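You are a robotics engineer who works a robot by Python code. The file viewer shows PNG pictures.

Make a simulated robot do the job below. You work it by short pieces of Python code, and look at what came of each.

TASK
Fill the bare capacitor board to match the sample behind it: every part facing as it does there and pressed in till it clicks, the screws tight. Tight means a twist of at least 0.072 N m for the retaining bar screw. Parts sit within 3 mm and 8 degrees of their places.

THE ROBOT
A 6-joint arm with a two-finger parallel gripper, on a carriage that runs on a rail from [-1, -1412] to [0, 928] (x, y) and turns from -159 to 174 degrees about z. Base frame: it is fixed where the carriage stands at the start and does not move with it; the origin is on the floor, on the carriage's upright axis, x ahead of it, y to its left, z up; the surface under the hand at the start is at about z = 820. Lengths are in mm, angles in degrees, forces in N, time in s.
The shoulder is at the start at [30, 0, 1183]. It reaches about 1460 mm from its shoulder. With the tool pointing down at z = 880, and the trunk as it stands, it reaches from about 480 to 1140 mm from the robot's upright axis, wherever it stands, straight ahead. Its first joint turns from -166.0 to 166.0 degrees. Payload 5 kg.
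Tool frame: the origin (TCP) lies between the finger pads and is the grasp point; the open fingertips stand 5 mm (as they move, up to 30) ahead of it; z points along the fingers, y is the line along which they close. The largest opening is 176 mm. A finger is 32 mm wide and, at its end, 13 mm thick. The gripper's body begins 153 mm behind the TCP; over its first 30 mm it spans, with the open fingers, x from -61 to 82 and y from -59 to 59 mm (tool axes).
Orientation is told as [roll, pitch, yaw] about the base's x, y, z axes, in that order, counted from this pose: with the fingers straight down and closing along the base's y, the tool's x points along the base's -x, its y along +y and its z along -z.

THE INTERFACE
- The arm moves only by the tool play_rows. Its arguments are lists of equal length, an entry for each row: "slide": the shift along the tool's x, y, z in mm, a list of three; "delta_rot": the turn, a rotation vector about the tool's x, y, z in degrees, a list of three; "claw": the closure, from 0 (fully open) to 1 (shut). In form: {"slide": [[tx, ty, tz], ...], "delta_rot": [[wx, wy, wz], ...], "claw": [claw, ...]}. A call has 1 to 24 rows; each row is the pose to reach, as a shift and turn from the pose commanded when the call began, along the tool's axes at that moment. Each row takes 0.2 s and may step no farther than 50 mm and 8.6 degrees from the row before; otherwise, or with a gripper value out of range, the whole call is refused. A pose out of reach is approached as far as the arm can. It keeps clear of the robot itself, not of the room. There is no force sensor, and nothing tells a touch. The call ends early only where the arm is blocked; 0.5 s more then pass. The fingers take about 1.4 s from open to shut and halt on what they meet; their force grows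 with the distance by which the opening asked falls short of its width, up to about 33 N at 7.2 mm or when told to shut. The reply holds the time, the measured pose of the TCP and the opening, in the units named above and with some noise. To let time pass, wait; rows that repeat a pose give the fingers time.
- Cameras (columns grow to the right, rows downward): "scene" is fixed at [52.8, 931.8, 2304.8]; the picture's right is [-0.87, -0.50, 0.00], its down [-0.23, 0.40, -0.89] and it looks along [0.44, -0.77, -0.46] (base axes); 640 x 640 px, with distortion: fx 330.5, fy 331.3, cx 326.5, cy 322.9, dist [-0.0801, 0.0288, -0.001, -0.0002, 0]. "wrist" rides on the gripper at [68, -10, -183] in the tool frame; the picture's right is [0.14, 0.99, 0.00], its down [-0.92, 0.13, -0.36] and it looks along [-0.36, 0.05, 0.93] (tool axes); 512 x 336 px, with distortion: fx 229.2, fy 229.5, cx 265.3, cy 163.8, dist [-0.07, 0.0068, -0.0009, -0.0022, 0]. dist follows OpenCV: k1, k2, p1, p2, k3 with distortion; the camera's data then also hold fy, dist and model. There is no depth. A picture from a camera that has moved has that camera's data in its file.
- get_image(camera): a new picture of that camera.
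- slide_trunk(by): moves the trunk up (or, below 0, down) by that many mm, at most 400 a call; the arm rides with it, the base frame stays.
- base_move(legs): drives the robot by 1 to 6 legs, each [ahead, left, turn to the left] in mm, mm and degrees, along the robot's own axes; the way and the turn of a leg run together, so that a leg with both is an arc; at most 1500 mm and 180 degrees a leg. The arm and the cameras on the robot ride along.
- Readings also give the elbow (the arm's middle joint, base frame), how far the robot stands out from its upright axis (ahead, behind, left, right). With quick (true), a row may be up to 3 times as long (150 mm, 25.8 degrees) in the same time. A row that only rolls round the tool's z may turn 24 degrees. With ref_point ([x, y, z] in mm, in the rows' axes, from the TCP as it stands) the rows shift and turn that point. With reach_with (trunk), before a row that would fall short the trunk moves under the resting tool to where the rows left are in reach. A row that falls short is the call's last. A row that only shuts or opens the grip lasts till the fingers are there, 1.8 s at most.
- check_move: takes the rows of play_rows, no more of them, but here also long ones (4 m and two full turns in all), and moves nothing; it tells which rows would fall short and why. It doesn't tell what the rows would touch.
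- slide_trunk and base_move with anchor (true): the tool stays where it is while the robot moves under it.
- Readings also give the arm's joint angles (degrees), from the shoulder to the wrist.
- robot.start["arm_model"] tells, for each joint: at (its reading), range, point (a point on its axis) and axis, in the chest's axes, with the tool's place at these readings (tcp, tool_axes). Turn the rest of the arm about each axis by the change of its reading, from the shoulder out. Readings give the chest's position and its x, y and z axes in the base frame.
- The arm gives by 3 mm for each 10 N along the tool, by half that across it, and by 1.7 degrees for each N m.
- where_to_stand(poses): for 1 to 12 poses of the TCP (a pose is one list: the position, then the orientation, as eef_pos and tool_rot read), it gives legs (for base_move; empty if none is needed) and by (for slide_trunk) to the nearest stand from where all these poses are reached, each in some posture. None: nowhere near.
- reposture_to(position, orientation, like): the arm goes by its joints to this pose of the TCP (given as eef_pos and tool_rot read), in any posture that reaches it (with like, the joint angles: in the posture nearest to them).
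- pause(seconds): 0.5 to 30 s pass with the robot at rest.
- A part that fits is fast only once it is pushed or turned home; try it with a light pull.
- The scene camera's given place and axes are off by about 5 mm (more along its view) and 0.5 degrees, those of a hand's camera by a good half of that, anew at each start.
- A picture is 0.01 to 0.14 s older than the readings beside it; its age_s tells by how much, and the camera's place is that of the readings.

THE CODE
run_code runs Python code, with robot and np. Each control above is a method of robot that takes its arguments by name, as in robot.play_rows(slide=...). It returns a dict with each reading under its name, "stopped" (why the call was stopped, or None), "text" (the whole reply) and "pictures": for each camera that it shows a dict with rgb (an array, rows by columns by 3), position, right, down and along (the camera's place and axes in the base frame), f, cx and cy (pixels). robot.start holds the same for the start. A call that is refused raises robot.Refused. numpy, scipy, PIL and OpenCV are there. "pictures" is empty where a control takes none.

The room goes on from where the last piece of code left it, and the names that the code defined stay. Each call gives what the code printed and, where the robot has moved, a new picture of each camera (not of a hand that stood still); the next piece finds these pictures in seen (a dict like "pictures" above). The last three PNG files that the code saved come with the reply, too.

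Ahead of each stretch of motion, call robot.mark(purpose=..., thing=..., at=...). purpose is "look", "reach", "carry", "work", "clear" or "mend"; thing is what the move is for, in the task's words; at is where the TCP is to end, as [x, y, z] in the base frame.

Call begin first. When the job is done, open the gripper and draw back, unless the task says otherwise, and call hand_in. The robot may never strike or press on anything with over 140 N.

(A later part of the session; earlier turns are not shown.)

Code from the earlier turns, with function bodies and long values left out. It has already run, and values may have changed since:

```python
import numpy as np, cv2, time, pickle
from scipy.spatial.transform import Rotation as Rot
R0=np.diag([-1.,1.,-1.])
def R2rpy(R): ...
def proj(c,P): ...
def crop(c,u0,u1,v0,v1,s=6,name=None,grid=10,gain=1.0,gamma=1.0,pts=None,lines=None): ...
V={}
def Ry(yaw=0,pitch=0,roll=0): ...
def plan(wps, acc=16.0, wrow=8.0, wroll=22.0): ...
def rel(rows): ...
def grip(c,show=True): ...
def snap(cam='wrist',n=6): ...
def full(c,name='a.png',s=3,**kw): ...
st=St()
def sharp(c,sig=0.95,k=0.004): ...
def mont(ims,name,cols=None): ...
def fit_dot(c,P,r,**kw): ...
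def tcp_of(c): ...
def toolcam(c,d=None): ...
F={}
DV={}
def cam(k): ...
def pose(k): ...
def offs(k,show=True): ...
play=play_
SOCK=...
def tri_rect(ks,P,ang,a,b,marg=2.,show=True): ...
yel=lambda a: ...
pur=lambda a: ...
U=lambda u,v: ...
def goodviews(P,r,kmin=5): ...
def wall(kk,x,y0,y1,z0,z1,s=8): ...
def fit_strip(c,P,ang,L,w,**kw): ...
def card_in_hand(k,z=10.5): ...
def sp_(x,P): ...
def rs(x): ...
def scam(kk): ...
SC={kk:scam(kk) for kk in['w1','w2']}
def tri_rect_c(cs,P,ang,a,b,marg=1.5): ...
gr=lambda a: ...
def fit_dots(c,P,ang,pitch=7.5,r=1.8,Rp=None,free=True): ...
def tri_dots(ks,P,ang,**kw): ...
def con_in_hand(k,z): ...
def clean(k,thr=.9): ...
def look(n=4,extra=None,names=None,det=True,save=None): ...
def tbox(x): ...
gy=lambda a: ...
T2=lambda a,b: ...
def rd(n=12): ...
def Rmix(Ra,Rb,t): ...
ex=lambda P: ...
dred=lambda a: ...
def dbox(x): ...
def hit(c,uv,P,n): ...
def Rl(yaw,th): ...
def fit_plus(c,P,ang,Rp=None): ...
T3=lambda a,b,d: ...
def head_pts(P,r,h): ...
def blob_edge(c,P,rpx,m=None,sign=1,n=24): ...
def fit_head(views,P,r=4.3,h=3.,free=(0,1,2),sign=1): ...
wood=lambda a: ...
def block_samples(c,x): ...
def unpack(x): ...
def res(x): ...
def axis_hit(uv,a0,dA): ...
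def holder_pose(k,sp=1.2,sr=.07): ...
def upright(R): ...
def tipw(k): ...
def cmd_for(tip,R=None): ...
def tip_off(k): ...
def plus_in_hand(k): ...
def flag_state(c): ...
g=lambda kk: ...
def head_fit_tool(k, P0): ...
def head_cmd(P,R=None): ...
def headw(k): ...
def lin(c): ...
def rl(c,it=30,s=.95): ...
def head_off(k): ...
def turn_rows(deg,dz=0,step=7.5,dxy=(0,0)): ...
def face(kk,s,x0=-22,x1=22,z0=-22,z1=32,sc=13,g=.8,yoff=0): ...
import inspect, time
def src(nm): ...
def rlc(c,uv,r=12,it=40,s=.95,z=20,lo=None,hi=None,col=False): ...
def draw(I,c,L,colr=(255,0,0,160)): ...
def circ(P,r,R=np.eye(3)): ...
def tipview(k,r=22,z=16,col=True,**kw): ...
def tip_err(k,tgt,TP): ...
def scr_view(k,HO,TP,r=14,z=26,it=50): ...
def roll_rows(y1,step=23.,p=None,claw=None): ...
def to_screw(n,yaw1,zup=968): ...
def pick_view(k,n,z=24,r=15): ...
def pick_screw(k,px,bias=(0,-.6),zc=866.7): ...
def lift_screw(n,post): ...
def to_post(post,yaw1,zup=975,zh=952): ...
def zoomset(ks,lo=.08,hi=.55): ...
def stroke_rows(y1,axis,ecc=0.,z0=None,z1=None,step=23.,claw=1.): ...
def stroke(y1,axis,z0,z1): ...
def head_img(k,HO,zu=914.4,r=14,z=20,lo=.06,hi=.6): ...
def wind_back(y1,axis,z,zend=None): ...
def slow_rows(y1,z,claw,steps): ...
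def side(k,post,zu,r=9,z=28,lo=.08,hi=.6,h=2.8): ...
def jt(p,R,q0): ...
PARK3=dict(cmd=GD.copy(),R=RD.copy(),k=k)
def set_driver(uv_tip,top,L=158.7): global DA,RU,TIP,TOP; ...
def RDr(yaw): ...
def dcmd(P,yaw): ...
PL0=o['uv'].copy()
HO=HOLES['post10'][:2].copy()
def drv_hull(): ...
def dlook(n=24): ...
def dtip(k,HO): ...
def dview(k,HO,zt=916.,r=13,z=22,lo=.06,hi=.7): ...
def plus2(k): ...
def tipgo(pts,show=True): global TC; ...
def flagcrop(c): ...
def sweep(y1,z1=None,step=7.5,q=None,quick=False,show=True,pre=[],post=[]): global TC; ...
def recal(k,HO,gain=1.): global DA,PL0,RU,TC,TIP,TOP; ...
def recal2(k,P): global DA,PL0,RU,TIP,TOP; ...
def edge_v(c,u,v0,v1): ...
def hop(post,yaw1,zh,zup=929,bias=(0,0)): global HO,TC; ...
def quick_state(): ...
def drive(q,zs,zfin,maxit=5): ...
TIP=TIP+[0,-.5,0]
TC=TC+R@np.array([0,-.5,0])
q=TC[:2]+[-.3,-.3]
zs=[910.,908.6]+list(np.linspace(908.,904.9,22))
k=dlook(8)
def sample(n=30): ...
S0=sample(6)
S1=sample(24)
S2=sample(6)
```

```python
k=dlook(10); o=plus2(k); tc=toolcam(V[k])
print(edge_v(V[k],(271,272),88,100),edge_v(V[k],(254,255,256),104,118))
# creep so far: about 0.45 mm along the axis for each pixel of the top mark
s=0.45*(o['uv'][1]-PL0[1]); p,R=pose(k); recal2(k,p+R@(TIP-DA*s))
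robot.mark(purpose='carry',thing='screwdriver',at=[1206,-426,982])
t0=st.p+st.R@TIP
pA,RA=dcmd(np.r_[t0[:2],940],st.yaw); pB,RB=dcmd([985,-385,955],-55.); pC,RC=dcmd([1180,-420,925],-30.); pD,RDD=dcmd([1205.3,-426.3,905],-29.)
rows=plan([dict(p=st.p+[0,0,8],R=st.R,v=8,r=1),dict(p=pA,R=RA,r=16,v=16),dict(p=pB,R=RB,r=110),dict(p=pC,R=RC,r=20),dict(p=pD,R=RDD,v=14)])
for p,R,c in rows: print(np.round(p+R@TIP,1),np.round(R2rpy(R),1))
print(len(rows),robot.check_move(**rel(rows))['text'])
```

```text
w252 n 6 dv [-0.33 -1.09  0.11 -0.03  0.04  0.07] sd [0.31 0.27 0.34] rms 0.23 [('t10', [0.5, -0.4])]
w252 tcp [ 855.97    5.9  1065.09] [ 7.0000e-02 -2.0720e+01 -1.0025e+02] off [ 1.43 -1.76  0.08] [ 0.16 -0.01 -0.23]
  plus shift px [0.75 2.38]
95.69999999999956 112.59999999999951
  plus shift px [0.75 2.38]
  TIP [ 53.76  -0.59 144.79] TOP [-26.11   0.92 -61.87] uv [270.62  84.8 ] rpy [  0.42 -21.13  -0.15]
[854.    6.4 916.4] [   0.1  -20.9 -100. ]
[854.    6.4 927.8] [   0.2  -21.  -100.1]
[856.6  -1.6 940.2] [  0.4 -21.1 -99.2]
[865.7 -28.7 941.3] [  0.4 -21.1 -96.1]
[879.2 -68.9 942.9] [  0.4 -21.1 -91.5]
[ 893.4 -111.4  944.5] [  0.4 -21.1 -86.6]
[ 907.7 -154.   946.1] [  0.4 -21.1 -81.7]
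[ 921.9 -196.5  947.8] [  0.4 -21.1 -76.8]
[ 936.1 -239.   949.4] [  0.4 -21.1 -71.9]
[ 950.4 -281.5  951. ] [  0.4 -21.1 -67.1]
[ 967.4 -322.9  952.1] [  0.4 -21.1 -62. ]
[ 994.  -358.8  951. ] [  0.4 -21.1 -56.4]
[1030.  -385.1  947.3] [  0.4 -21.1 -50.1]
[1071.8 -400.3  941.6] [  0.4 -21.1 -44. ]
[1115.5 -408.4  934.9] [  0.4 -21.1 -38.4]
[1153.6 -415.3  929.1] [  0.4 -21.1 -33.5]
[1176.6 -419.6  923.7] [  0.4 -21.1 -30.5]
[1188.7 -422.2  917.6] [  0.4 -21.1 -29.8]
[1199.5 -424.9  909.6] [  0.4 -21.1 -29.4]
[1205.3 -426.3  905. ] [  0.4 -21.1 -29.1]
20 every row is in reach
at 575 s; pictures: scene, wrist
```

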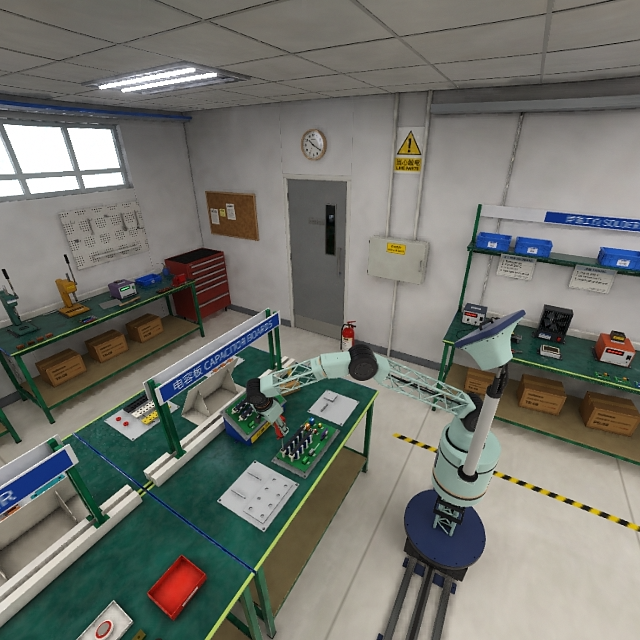

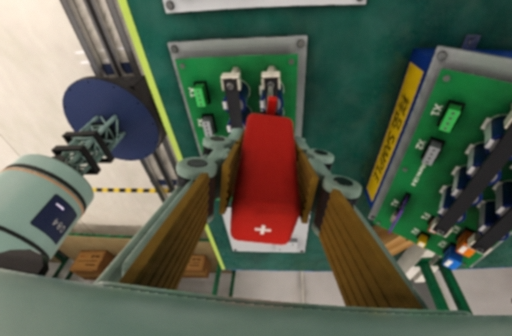

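```python
play(rows); st.yaw=-29.; TC=np.array([1205.3,-426.3,905.])
k=look(n=30,det=False); c=cam(k); tc=toolcam(V[k]); plus2(k)
o=fit_dot(c,np.r_[1205.5,-427.5,893],4.6); print('hole',o['P'],o['uv'],o['rms']); e,t=dtip(k,o['P'][:2])
I=rlc(tc,proj(tc,TIP)+[0,1],r=14,z=24,col=True,it=40); I1=I.copy(); I1.org=I.org; draw(I1,tc,[[TIP-DA*60,TIP]]); draw(I1,c,[circ(o['P'],4.6)],(0,255,0,200)); mont([I,I1],'a.png'); print(I.org)
```

```text
t 579.9 cmd [1203.3 -425.7 1059.4] [  0.4 -21.1 -29.1] | meas [1201.4, -427.6, 1058.5] [0.5, -21.4, -29.3] d [-1.9 -1.9 -0.9] w 42.0 j [-3.9, 63.2, 0.0, 40.4, -12.9, 58.7, 38.1] 
w253 tcp [1202.49 -426.93 1057.36] [  0.55 -21.18 -29.39] off [-0.79 -1.22 -2.07] [ 0.08 -0.1  -0.2 ]
  plus shift px [ 0.09 -0.15]
hole [1205.42062055 -427.24154555  893.        ] [270.98245446  82.26635117] 1.9936073162610826
  tip [1204.78 -427.31  902.93] err [-0.64 -0.07] lean [0.1  0.08]
(np.float64(256.5), np.float64(71.5), 24)
at 580 s; pictures: scene, wrist, a.png
```

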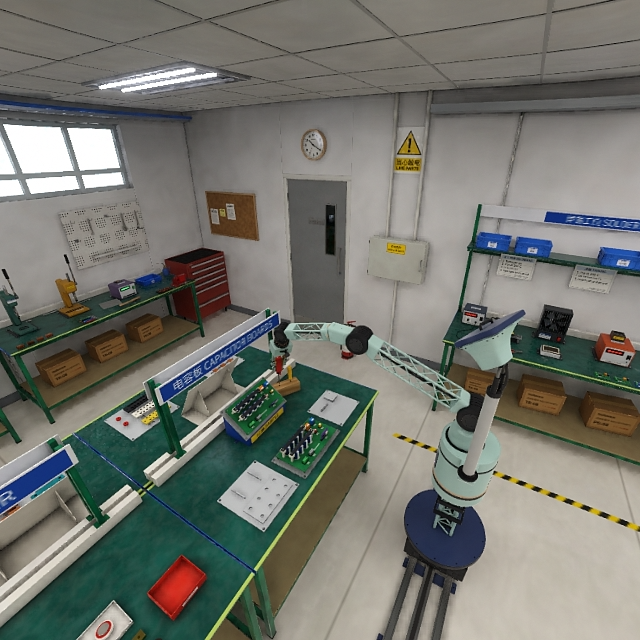

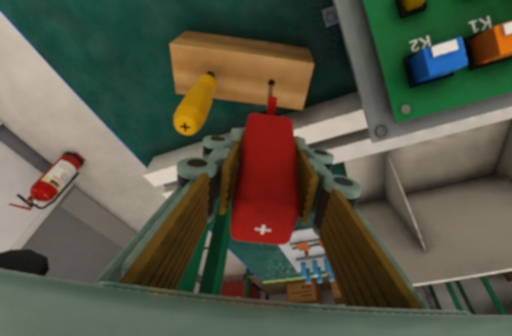

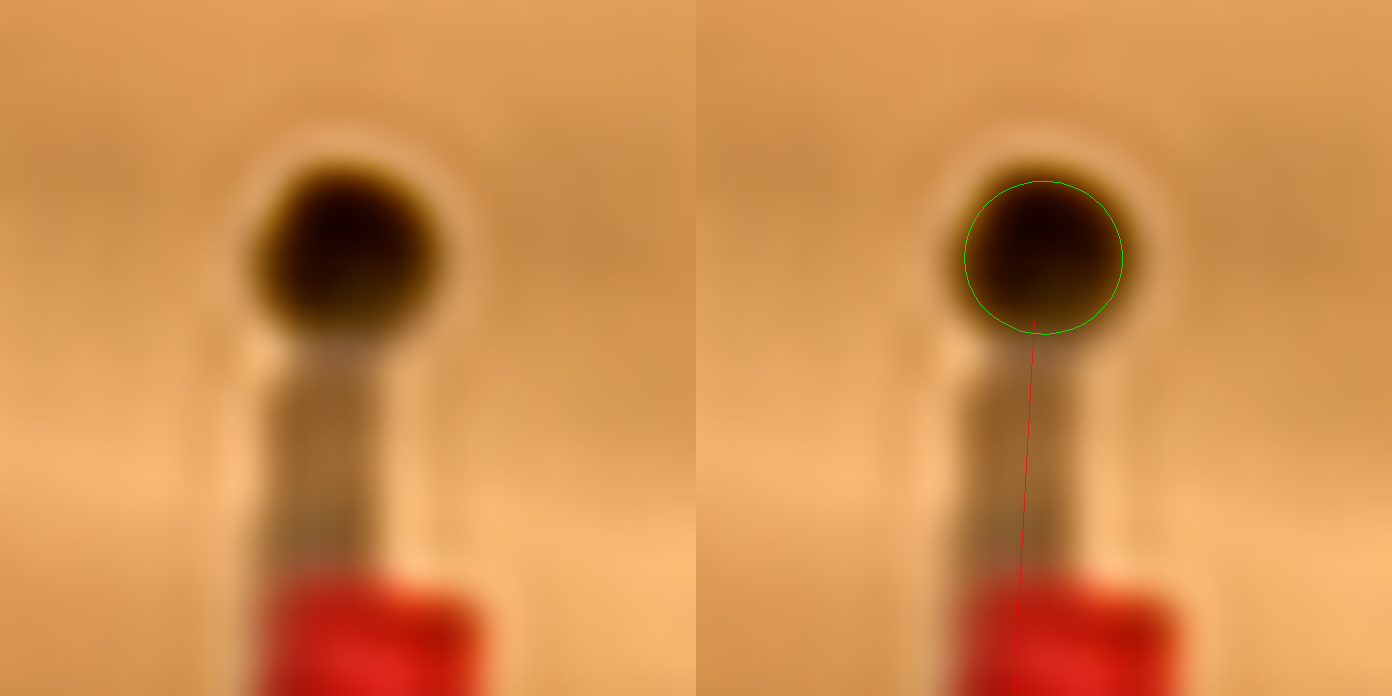

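```python
q=TC[:2]+[.3,-.2]
P=lambda z:dcmd(np.r_[q,z],-29.)[0]; R=RDr(-29.)
rows=plan([dict(p=P(885),R=R,v=10,r=3),dict(p=P(835),R=R,v=25,r=3),dict(p=P(826.6),R=R,v=6)]); play(rows)
k=look(n=8,det=False); e,t=dtip(k,o['P'][:2]); plus2(k)
mont([full(sharp(cam(kk),.9,.02),name=None,s=1.7) for kk in [PARK3['k'],k]],'a.png')
```

```text
t 582.5 cmd [1203.6 -425.9  981. ] [  0.4 -21.1 -29.1] | meas [1203.7, -427.6, 980.4] [0.5, -21.6, -29.3] d [ 0.1 -1.7 -0.6] w 42.0 j [-4.0, 65.8, 0.0, 44.2, -14.2, 52.3, 40.1] 
w254 tcp [1204.92 -427.34  979.6 ] [  0.55 -21.59 -29.4 ] off [ 1.34 -1.43 -1.43] [-0.11 -0.47 -0.2 ]
  tip [1208.19 -428.25  825.19] err [ 2.77 -1.01] lean [ 0.47 -0.12]
  plus shift px [0.04 0.18]
at 582 s; pictures: scene, wrist, a.png
```

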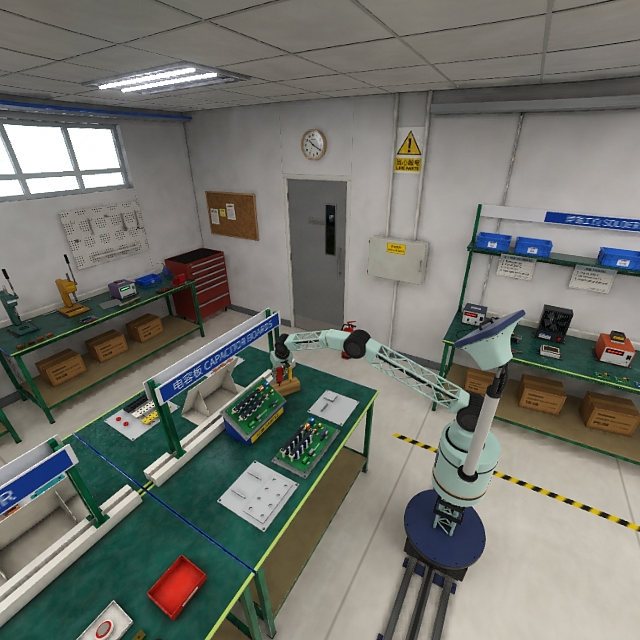

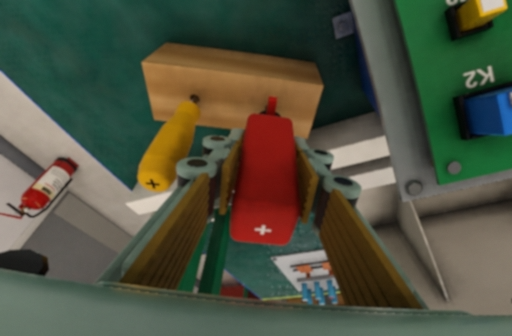

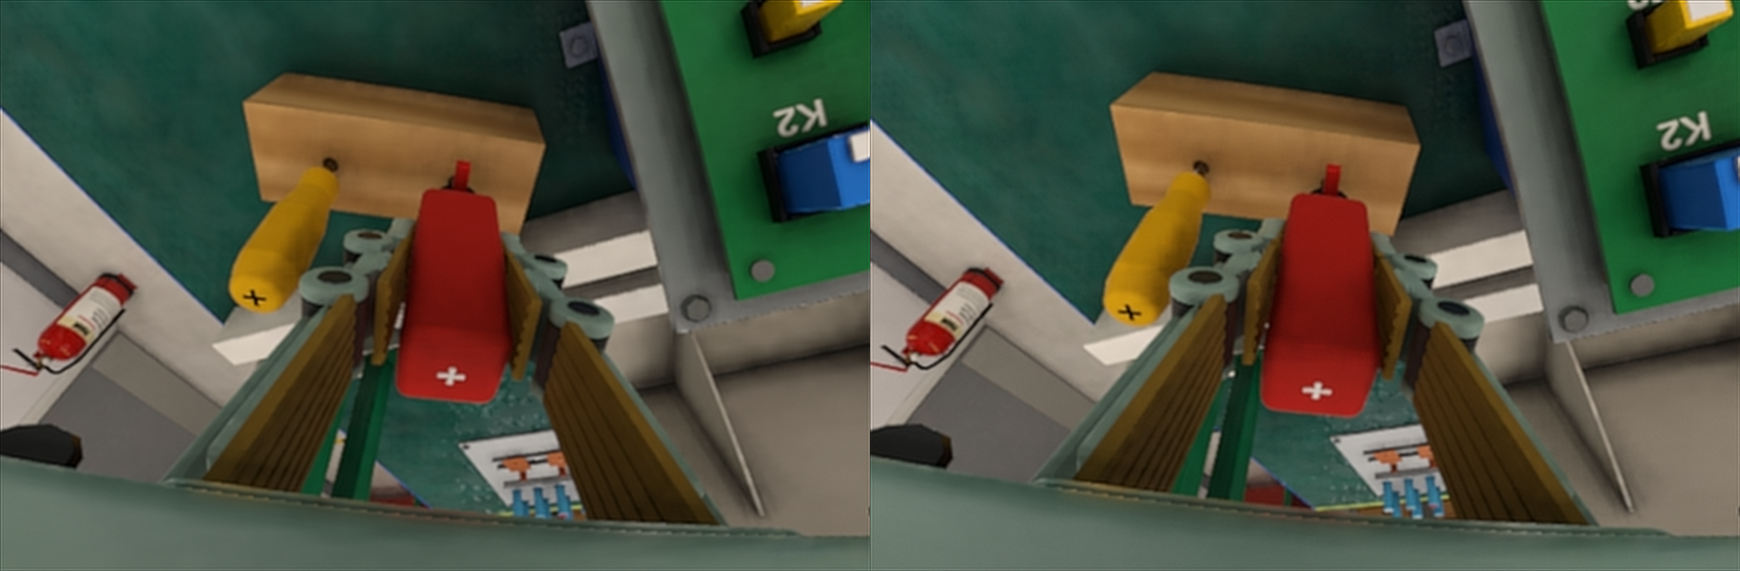

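```python
import inspect
from PIL import Image
a=robot.get_image(camera='wrist')['pictures']['wrist']['rgb']
b=robot.get_image(camera='scene')['pictures']['scene']['rgb']
Image.fromarray(a).resize((1024,672),Image.LANCZOS).save('/tmp/a.png')
Image.fromarray(b).resize((1280,1280),Image.LANCZOS).save('/tmp/b.png')
print(st.p,st.claw)
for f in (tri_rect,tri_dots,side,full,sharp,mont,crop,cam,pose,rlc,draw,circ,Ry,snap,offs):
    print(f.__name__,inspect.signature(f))
print(SOCK); print(SC.keys() if hasattr(SC,'keys') else SC)
```

```text
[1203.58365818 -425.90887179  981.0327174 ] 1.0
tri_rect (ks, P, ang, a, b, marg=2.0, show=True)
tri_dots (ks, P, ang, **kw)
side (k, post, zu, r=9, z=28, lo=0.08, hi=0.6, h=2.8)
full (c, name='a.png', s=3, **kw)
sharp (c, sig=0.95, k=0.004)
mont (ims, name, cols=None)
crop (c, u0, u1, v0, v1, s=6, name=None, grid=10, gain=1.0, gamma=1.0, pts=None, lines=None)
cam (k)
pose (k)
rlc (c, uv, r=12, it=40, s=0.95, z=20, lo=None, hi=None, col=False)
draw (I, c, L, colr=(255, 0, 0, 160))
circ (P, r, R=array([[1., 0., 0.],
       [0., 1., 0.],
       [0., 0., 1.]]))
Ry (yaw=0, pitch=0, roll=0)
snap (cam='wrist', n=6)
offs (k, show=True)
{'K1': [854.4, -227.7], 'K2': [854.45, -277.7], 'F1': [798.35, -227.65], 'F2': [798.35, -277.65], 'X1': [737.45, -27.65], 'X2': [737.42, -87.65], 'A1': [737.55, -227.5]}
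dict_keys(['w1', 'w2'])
at 582 s; pictures: a.png, b.png
```

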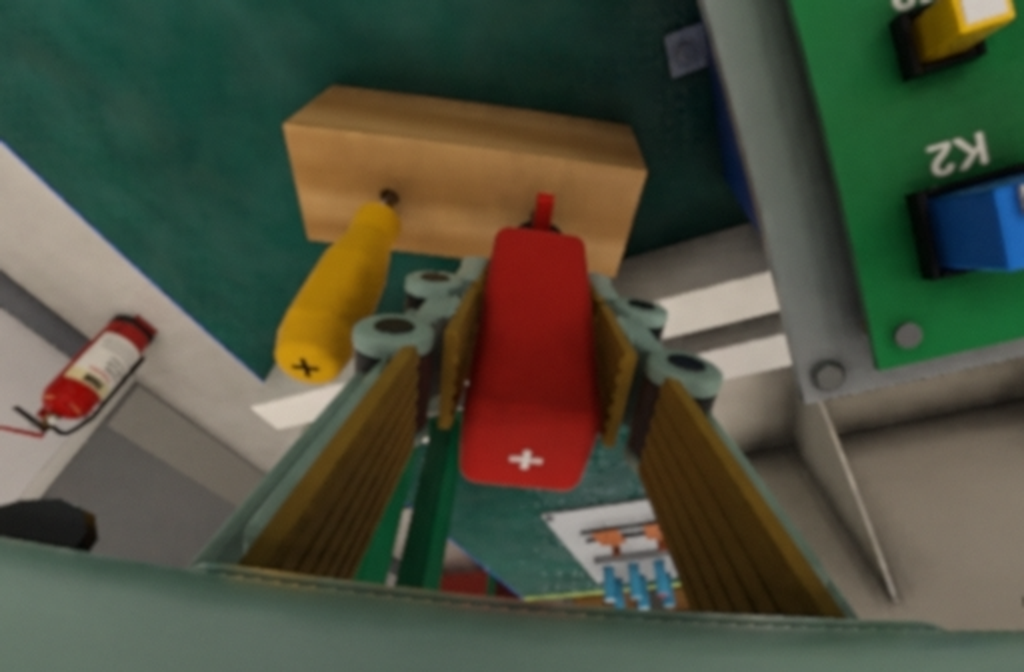

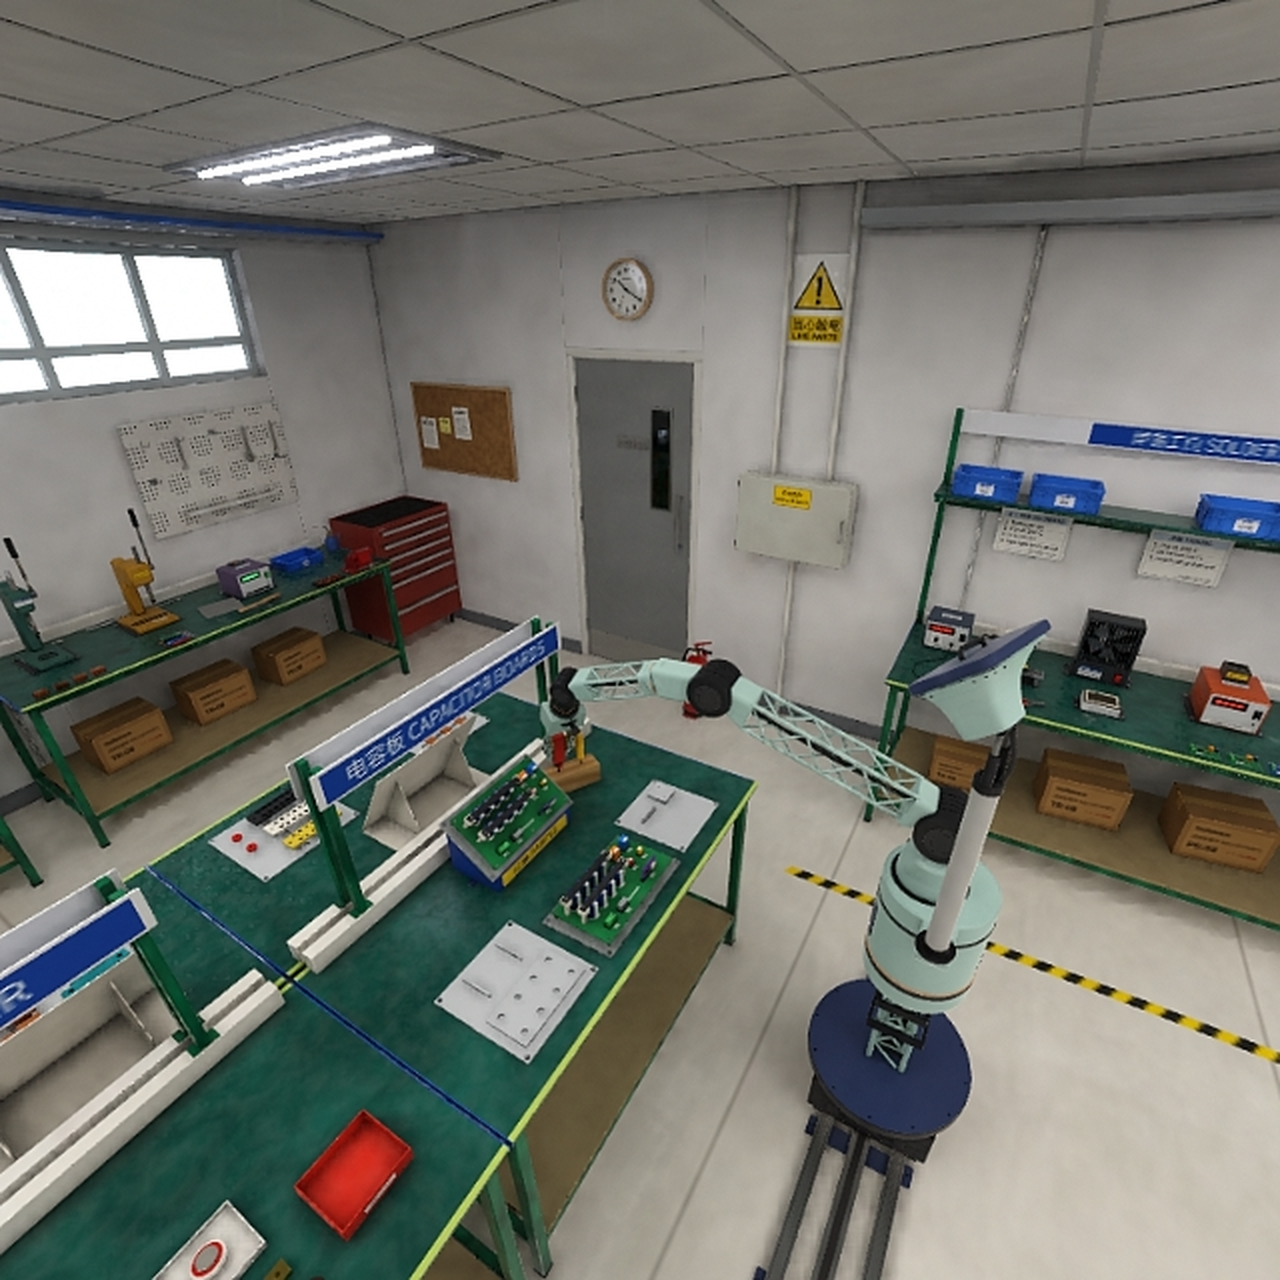

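```python
robot.mark(purpose='clear',thing='screwdriver',at=[float(x) for x in (st.p-112*st.R[:,2])])
grip(.66)
k=look(det=False); full(cam(k) if False else V[k],'a.png',s=2)
```

```text
t 583.2 cmd [1203.6 -425.9  981. ] [  0.4 -21.1 -29.1] | meas [1203.5, -428.7, 981.3] [0.5, -21.3, -29.3] d [-0.1 -2.8  0.3] w 58.9 j [-4.0, 66.0, 0.0, 43.6, -13.9, 53.0, 39.8] 
w255 tcp [1203.62 -427.09  980.6 ] [  0.48 -21.2  -29.41] off [ 0.04 -1.18 -0.44] [ 0.02 -0.09 -0.24]
at 583 s; pictures: scene, wrist, a.png
```

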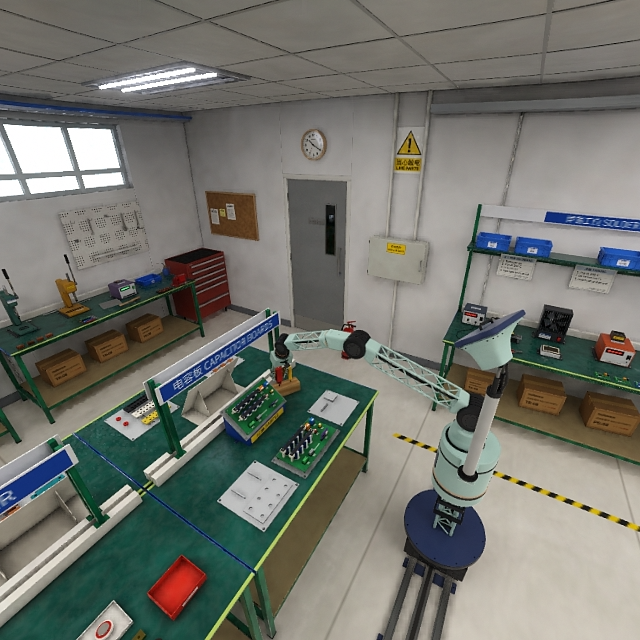

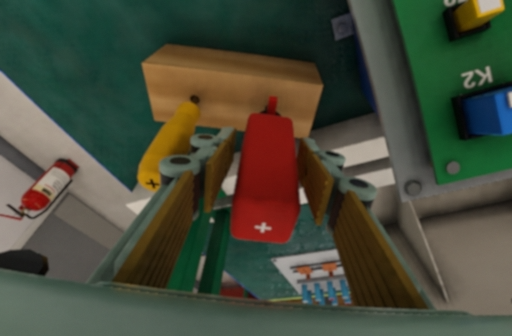

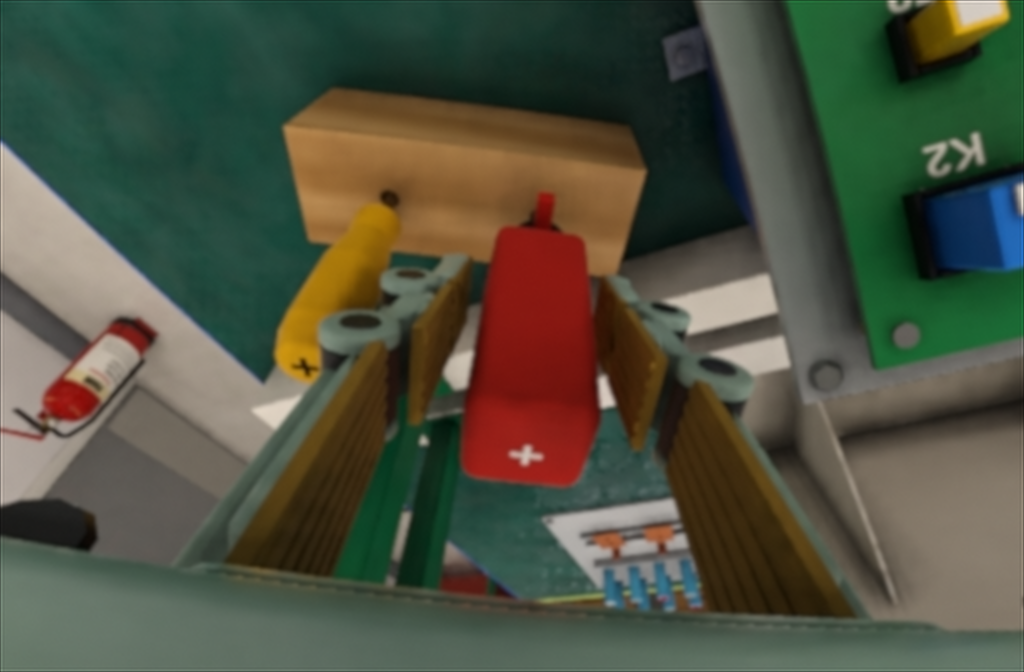

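```python
full(V['w252'],'a.png',s=3); full(V['w231'],'b.png',s=3); full(V['w213'],'c.png',s=3)
print(list(F.keys())[:80])
print([ (k,np.round(V[k]['position'],0).tolist(),np.round(V[k]['along'],2).tolist()) for k in ['w1','w2','w3','w4'] if k in V])
```

```text
['foot00', 'foot01', 'foot02', 'foot03', 'foot10', 'foot11', 'foot12', 'foot13', 'dot00', 'dot01', 'dot02', 'dot10', 'dot11', 'dot12', 'post00', 'post01', 'post10', 'post11', 'cap00', 'cap01', 'cap02', 'cap10', 'cap11', 'cap12', 'cap13', 't00', 't01', 't10', 't11', 'c00', 'c10', 'c11', 's00', 's01', 's10', 's11', 'sd0', 'sd1', 'sd2', 'p00', 'p10', 'cap03', 'p01', 'p12', 'p11', 'p02', 'q00', 'q10', 'p03', 'h00', 'h01', 'h02', 'h10', 'h11', 'h12', 'h13', 'h03', 'p13', 'LX1', 'LX2', 'LA1', 'LF1', 'LF2', 'LK1', 'LK2', 'LV']
[('w1', [786.0, -449.0, 1218.0], [0.59, 0.05, -0.81]), ('w2', [986.0, -135.0, 1232.0], [0.7, 0.05, -0.71]), ('w3', [817.0, -48.0, 1146.0], [0.56, 0.05, -0.83]), ('w4', [737.0, 40.0, 1190.0], [0.33, -0.17, -0.93])]
at 583 s; pictures: a.png, b.png, c.png
```

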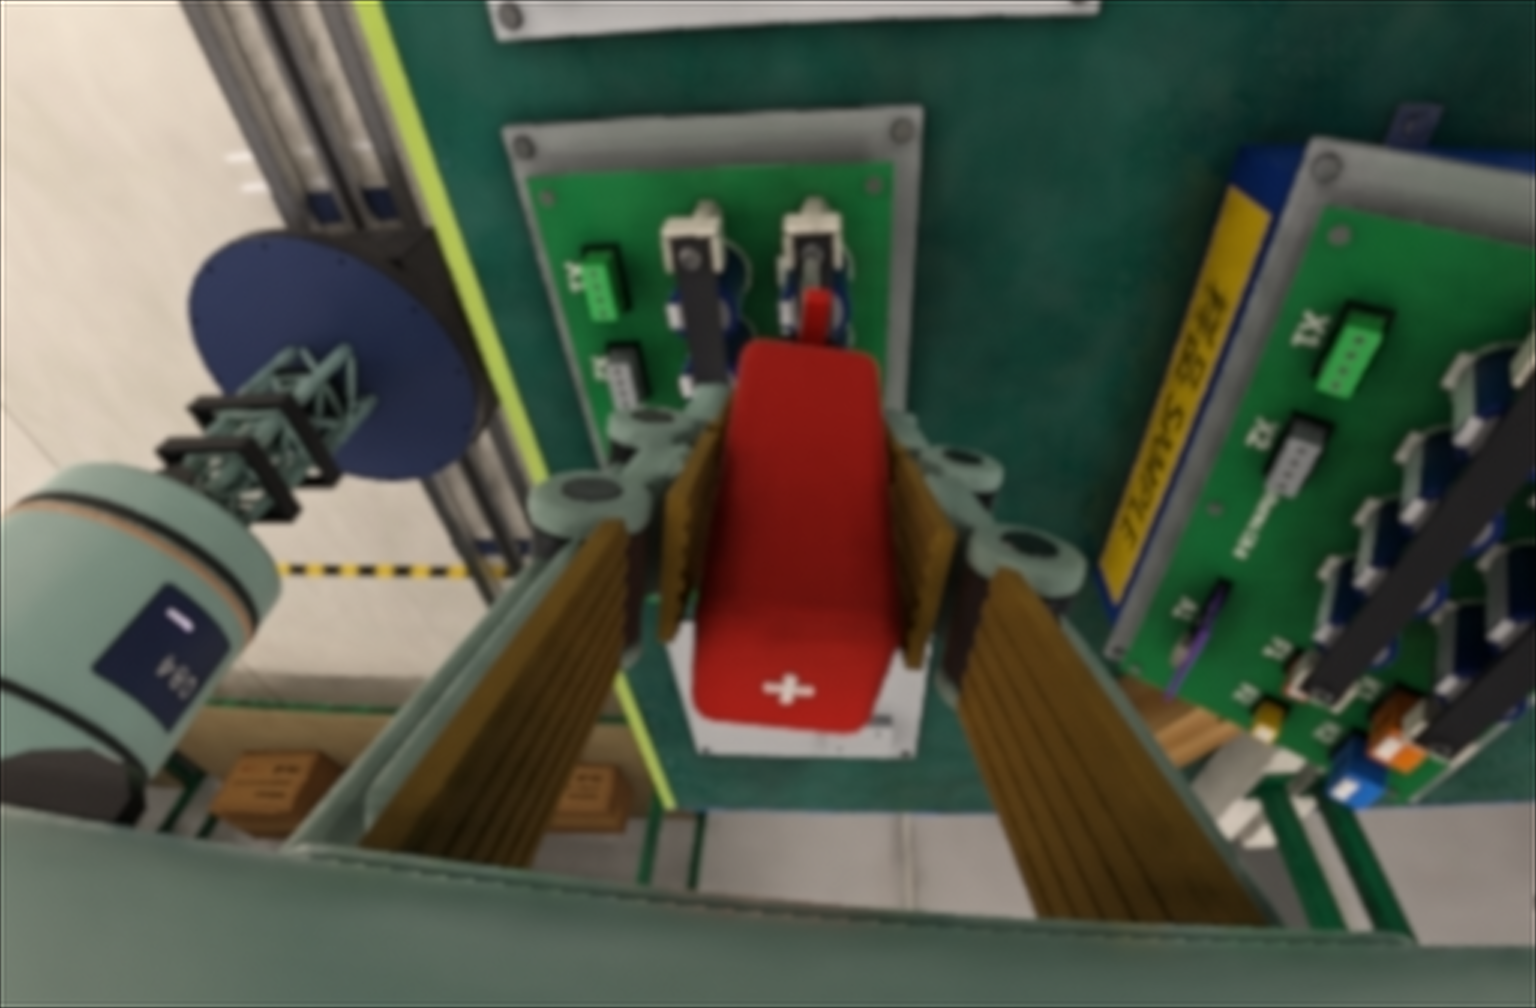

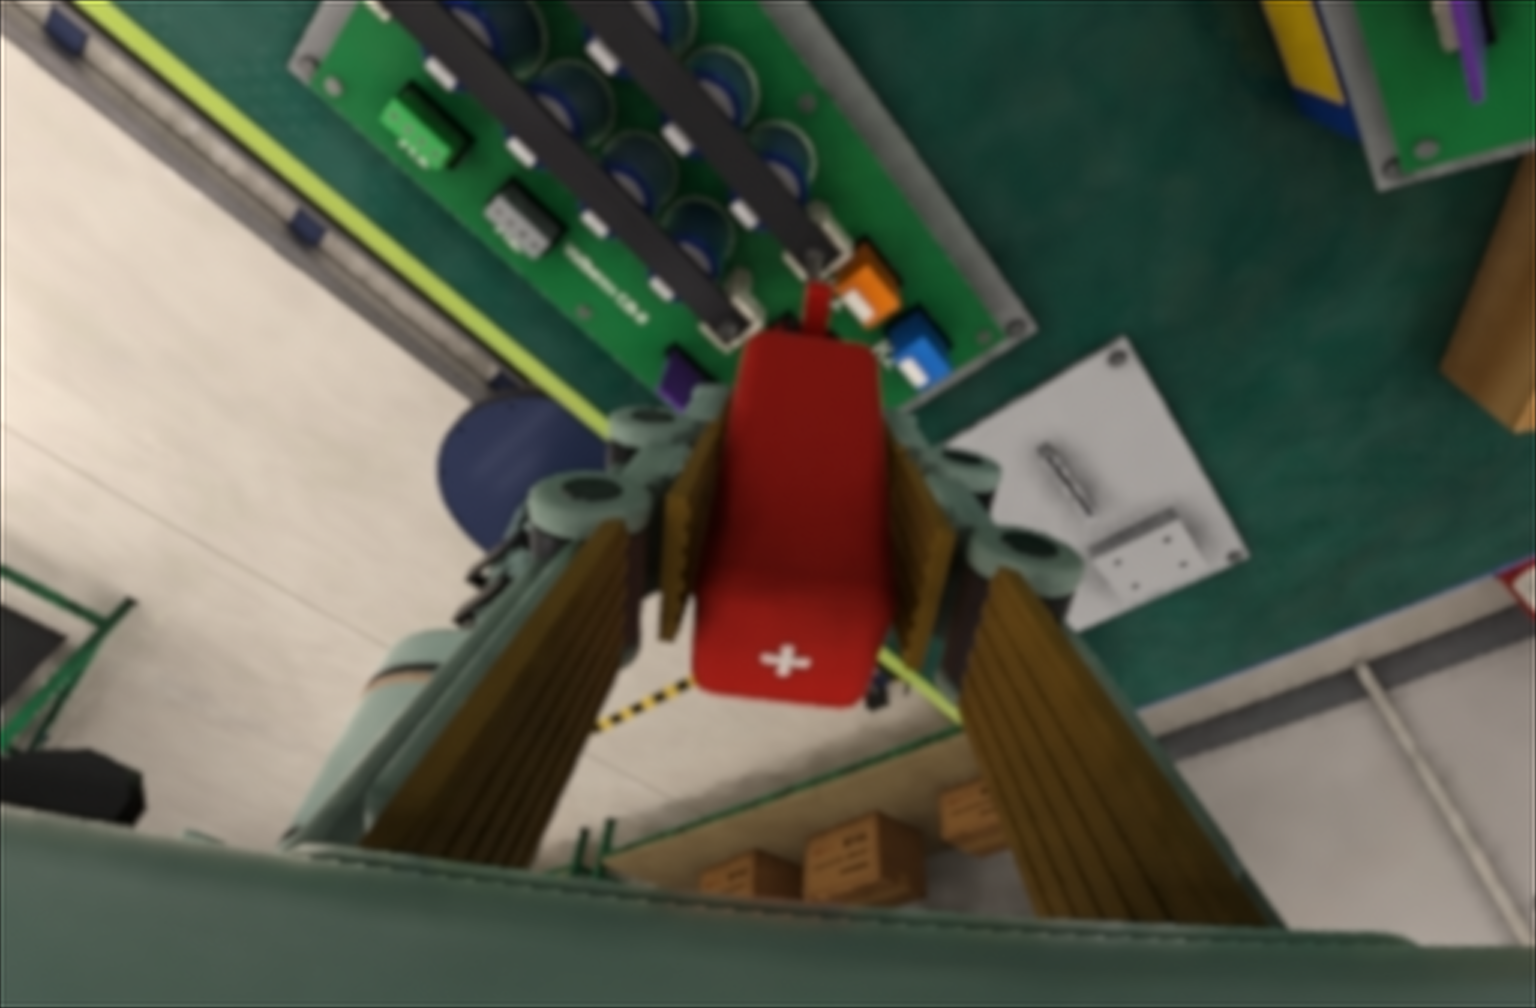

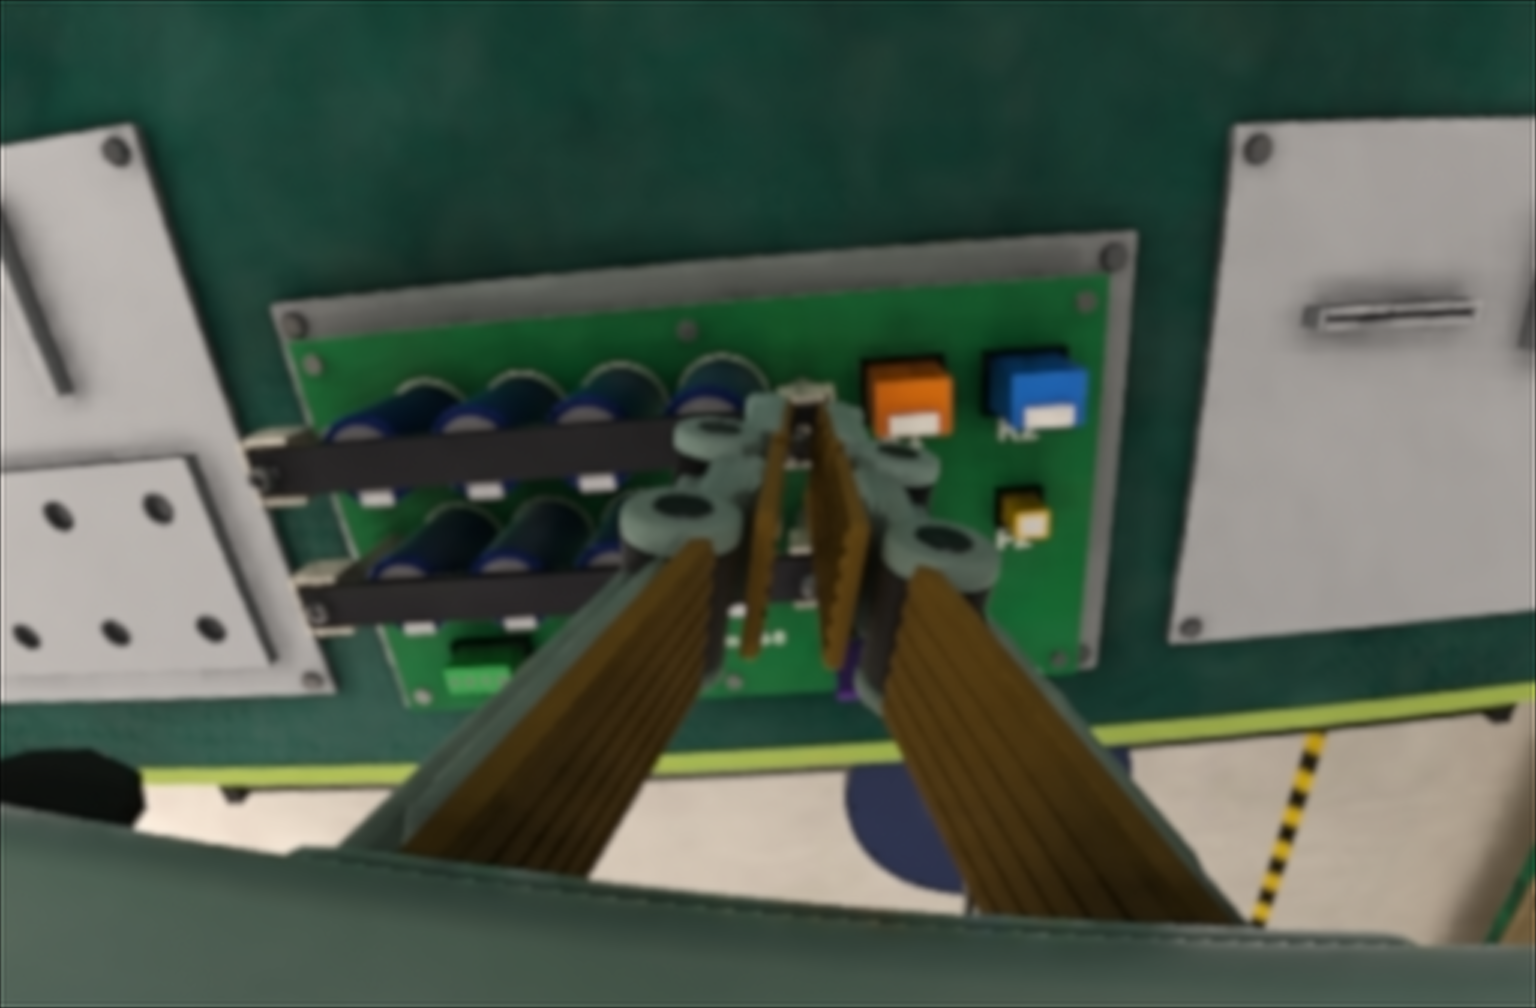

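```python
ks=['w226','w228','w229','w230','w231','w232','w235','w236','w240','w241','w245','w246','w252']
ims=[]
for k in ks:
    c=cam(k)
    for nm in ('X1','X2'):
        uv=proj(c,np.r_[SOCK[nm],875.]); 
        ok=20<uv[0]<490 and 20<uv[1]<300
        print(k,nm,np.round(uv,1),ok,k in DV)
        if ok: ims.append(rlc(c,uv,r=18,z=7,col=True,it=25))
mont(ims,'a.png',cols=6)
```

```text
(c, P, ang, pitch=7.5, r=1.8, Rp=None, free=True)
w226 X1 [307.9 162. ] True True
w226 X2 [318.3 138.2] True True
w228 X1 [308.8 166. ] True True
w228 X2 [319.4 142.3] True True
w229 X1 [394.2  90.4] True True
w229 X2 [374.1  63.4] True True
w230 X1 [394.8  91. ] True True
w230 X2 [374.6  63.8] True True
w231 X1 [137.8  45.1] True True
w231 X2 [171.7  76.3] True True
w232 X1 [151.9 -34.4] False True
w232 X2 [172.1  19.6] False True
w235 X1 [150.1 -36.1] False True
w235 X2 [170.5  18.6] False True
w236 X1 [212.  -62.2] False True
w236 X2 [220.4  -2.5] False True
w240 X1 [210.9 -64. ] False True
w240 X2 [219.2  -1.4] False True
w241 X1 [233.2  94.8] True True
w241 X2 [237.8 126.4] True True
w245 X1 [233.2  97.5] True True
w245 X2 [237.8 129.5] True True
w246 X1 [201.5  94.5] True True
w246 X2 [208.9 125.6] True True
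w252 X1 [198.6  97.9] True True
w252 X2 [206.5 129.3] True True
at 583 s; pictures: a.png
```

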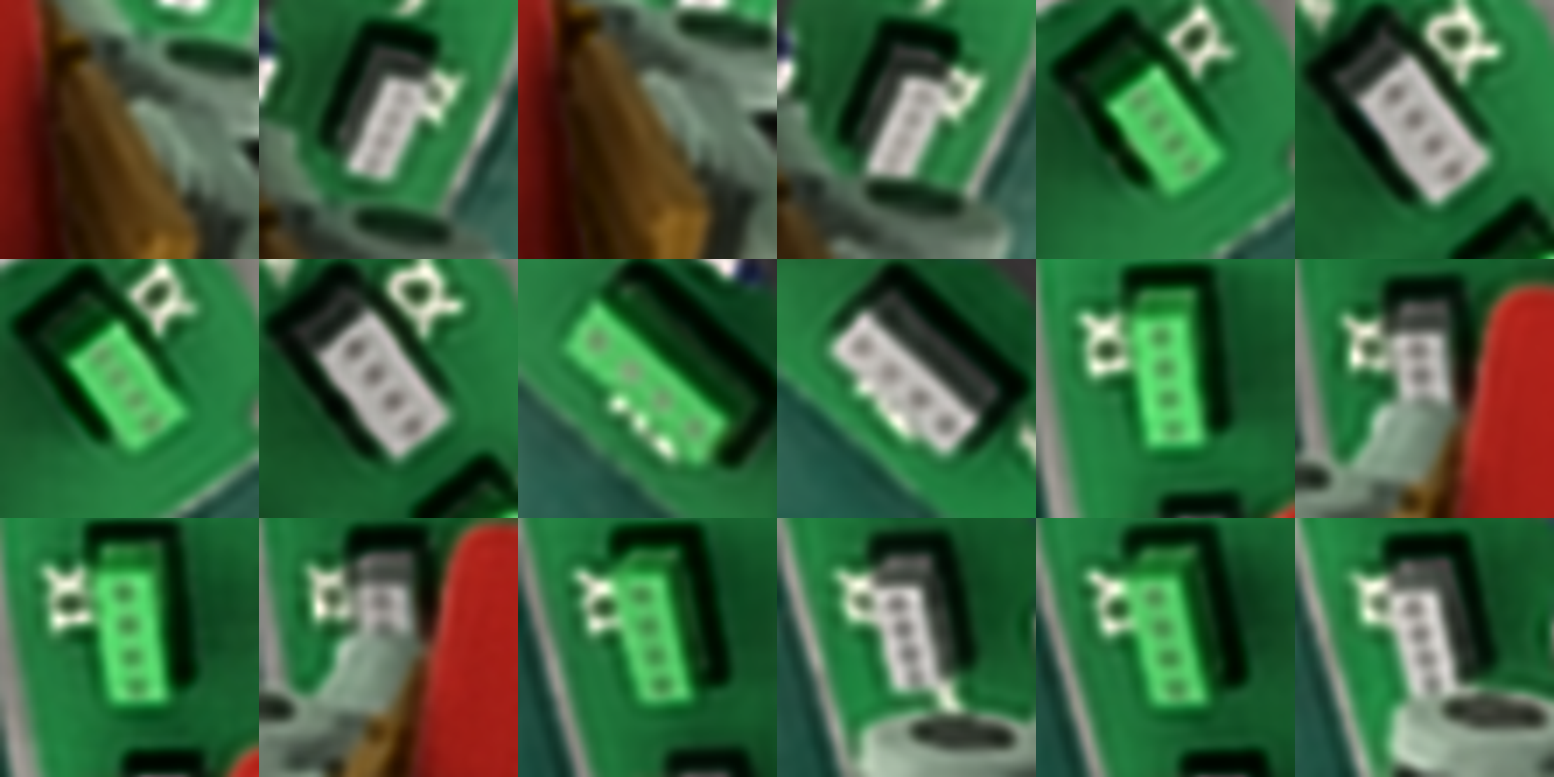

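```python
for ks in (['w229','w230','w231','w246'],['w229','w231'],['w230','w246']):
    for nm in ('X1','X2'):
        print(nm,ks,end=' ')
        try: tri_dots(ks,np.r_[SOCK[nm],875.],90,free=False)
        except Exception as e: print('err',e)
```

```text
X1 ['w229', 'w230', 'w231', 'w246'] [737.64 -27.24 874.24] [90.2 90.3 89.  89.7] [] [0.04 0.02 0.12 0.12]
X2 ['w229', 'w230', 'w231', 'w246'] [737.6  -87.25 874.36] [89.9 89.1 89.3 91. ] [] [0.07 0.04 0.11 0.06]
X1 ['w229', 'w231'] [737.68 -27.13 874.04] [90.3 88.9] [] [0.07 0.08]
X2 ['w229', 'w231'] [737.52 -87.14 873.99] [89.9 89.3] [] [0.01 0.01]
X1 ['w230', 'w246'] [737.56 -27.3  874.31] [90.3 89.7] [] [0.07 0.07]
X2 ['w230', 'w246'] [737.6  -87.28 874.53] [89.1 90.9] [] [0.05 0.04]
at 583 s; pictures: none, as the robot has not moved
```

```python
p1=st.p-112*st.R[:,2]
wps=[dict(p=p1,R=st.R,v=36,r=25,claw=.66),
     dict(p=np.array([1000,-370,1090.]),R=Rl(-19,12),v=46,r=60,claw=.45),
     dict(p=np.array([815,-185,1050.]),R=Rl(-8,0),v=46,claw=0.0)]
rows=plan(wps)
print(len(rows))
for p,R,c in rows:
    e=Rot.from_matrix(R@R0.T).as_euler('xyz',degrees=True)
    print(np.round(p,1),np.round(e,1),round(c,2))
print(robot.check_move(**rel(rows))['text'])
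```

```text
16
[1201.3 -424.7  987.6] [  0.4 -21.1 -29.1] 0.66
[1194.6 -421.1 1007.3] [  0.4 -21.1 -29.1] 0.66
[1184.2 -415.6 1037.8] [  0.4 -21.1 -29.1] 0.66
[1172.9 -409.8 1069.1] [  0.4 -21.1 -29.1] 0.66
[1144.1 -401.7 1086.1] [  0.3 -19.8 -27.7] 0.45
[1102.  -392.5 1087.3] [  0.  -17.6 -25.1] 0.45
[1059.9 -383.2 1088.4] [ -0.  -15.3 -22.6] 0.45
[1018.8 -370.  1088.2] [ -0.  -12.9 -20. ] 0.45
[ 981.7 -348.4 1085. ] [ -0.1 -10.7 -17.8] 0.0
[ 949.9 -319.9 1079.2] [ -0.2  -8.8 -16. ] 0.0
[ 919.7 -289.7 1072.6] [ -0.3  -6.8 -14.2] 0.0
[ 889.5 -259.5 1066.1] [ -0.3  -4.8 -12.4] 0.0
[ 859.3 -229.3 1059.6] [ -0.2  -2.9 -10.6] 0.0
[ 834.7 -204.7 1054.3] [-0.1 -1.3 -9.2] 0.0
[ 819.9 -189.9 1051.1] [-0.  -0.3 -8.3] 0.0
[ 815. -185. 1050.] [ 0.  0. -8.] 0.0
every row is in reach
at 583 s; pictures: scene, wrist
```

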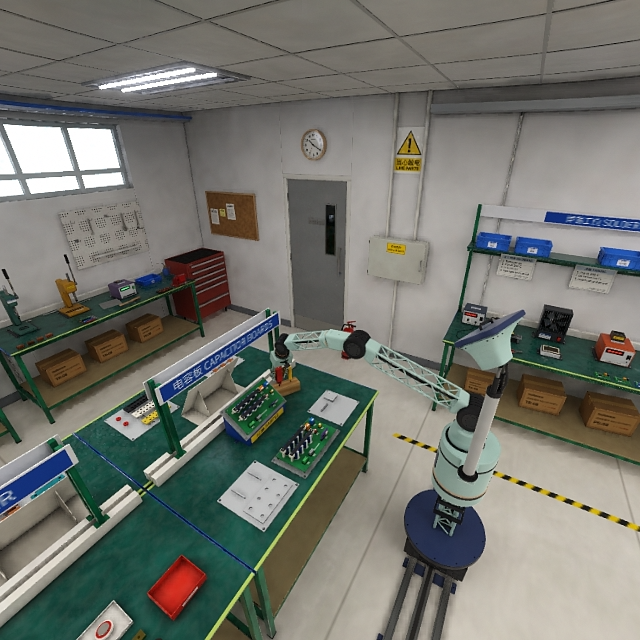

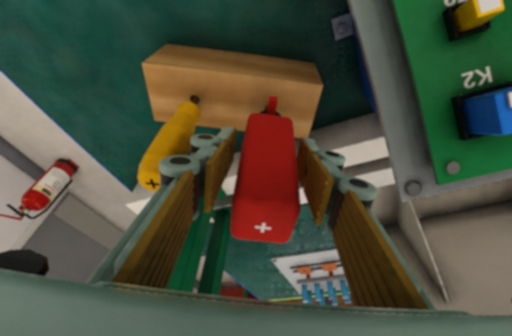

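```python
rows=[(p,R,(.66 if i<6 else 0.0)) for i,(p,R,c) in enumerate(rows)]
robot.mark(purpose='clear',thing='screwdriver',at=[815,-185,1050])
play(rows)
k=look(n=8,det=False); print(k); full(V[k],'a.png',s=3)
```

```text
t 587.0 cmd [ 815. -185. 1050.] [ 0.  0. -8.] | meas [815.8, -185.9, 1052.2] [-0.1, -0.2, -8.3] d [ 0.8 -0.9  2.2] w 175.6 j [-18.2, 38.9, 0.0, 92.2, -0.2, 48.8, 26.6] 
w256 tcp [ 815.72 -186.17 1050.69] [-0.09 -0.08 -8.36] off [ 0.72 -1.17  0.69] [-0.11 -0.07 -0.36]
w256
at 587 s; pictures: scene, wrist, a.png
```

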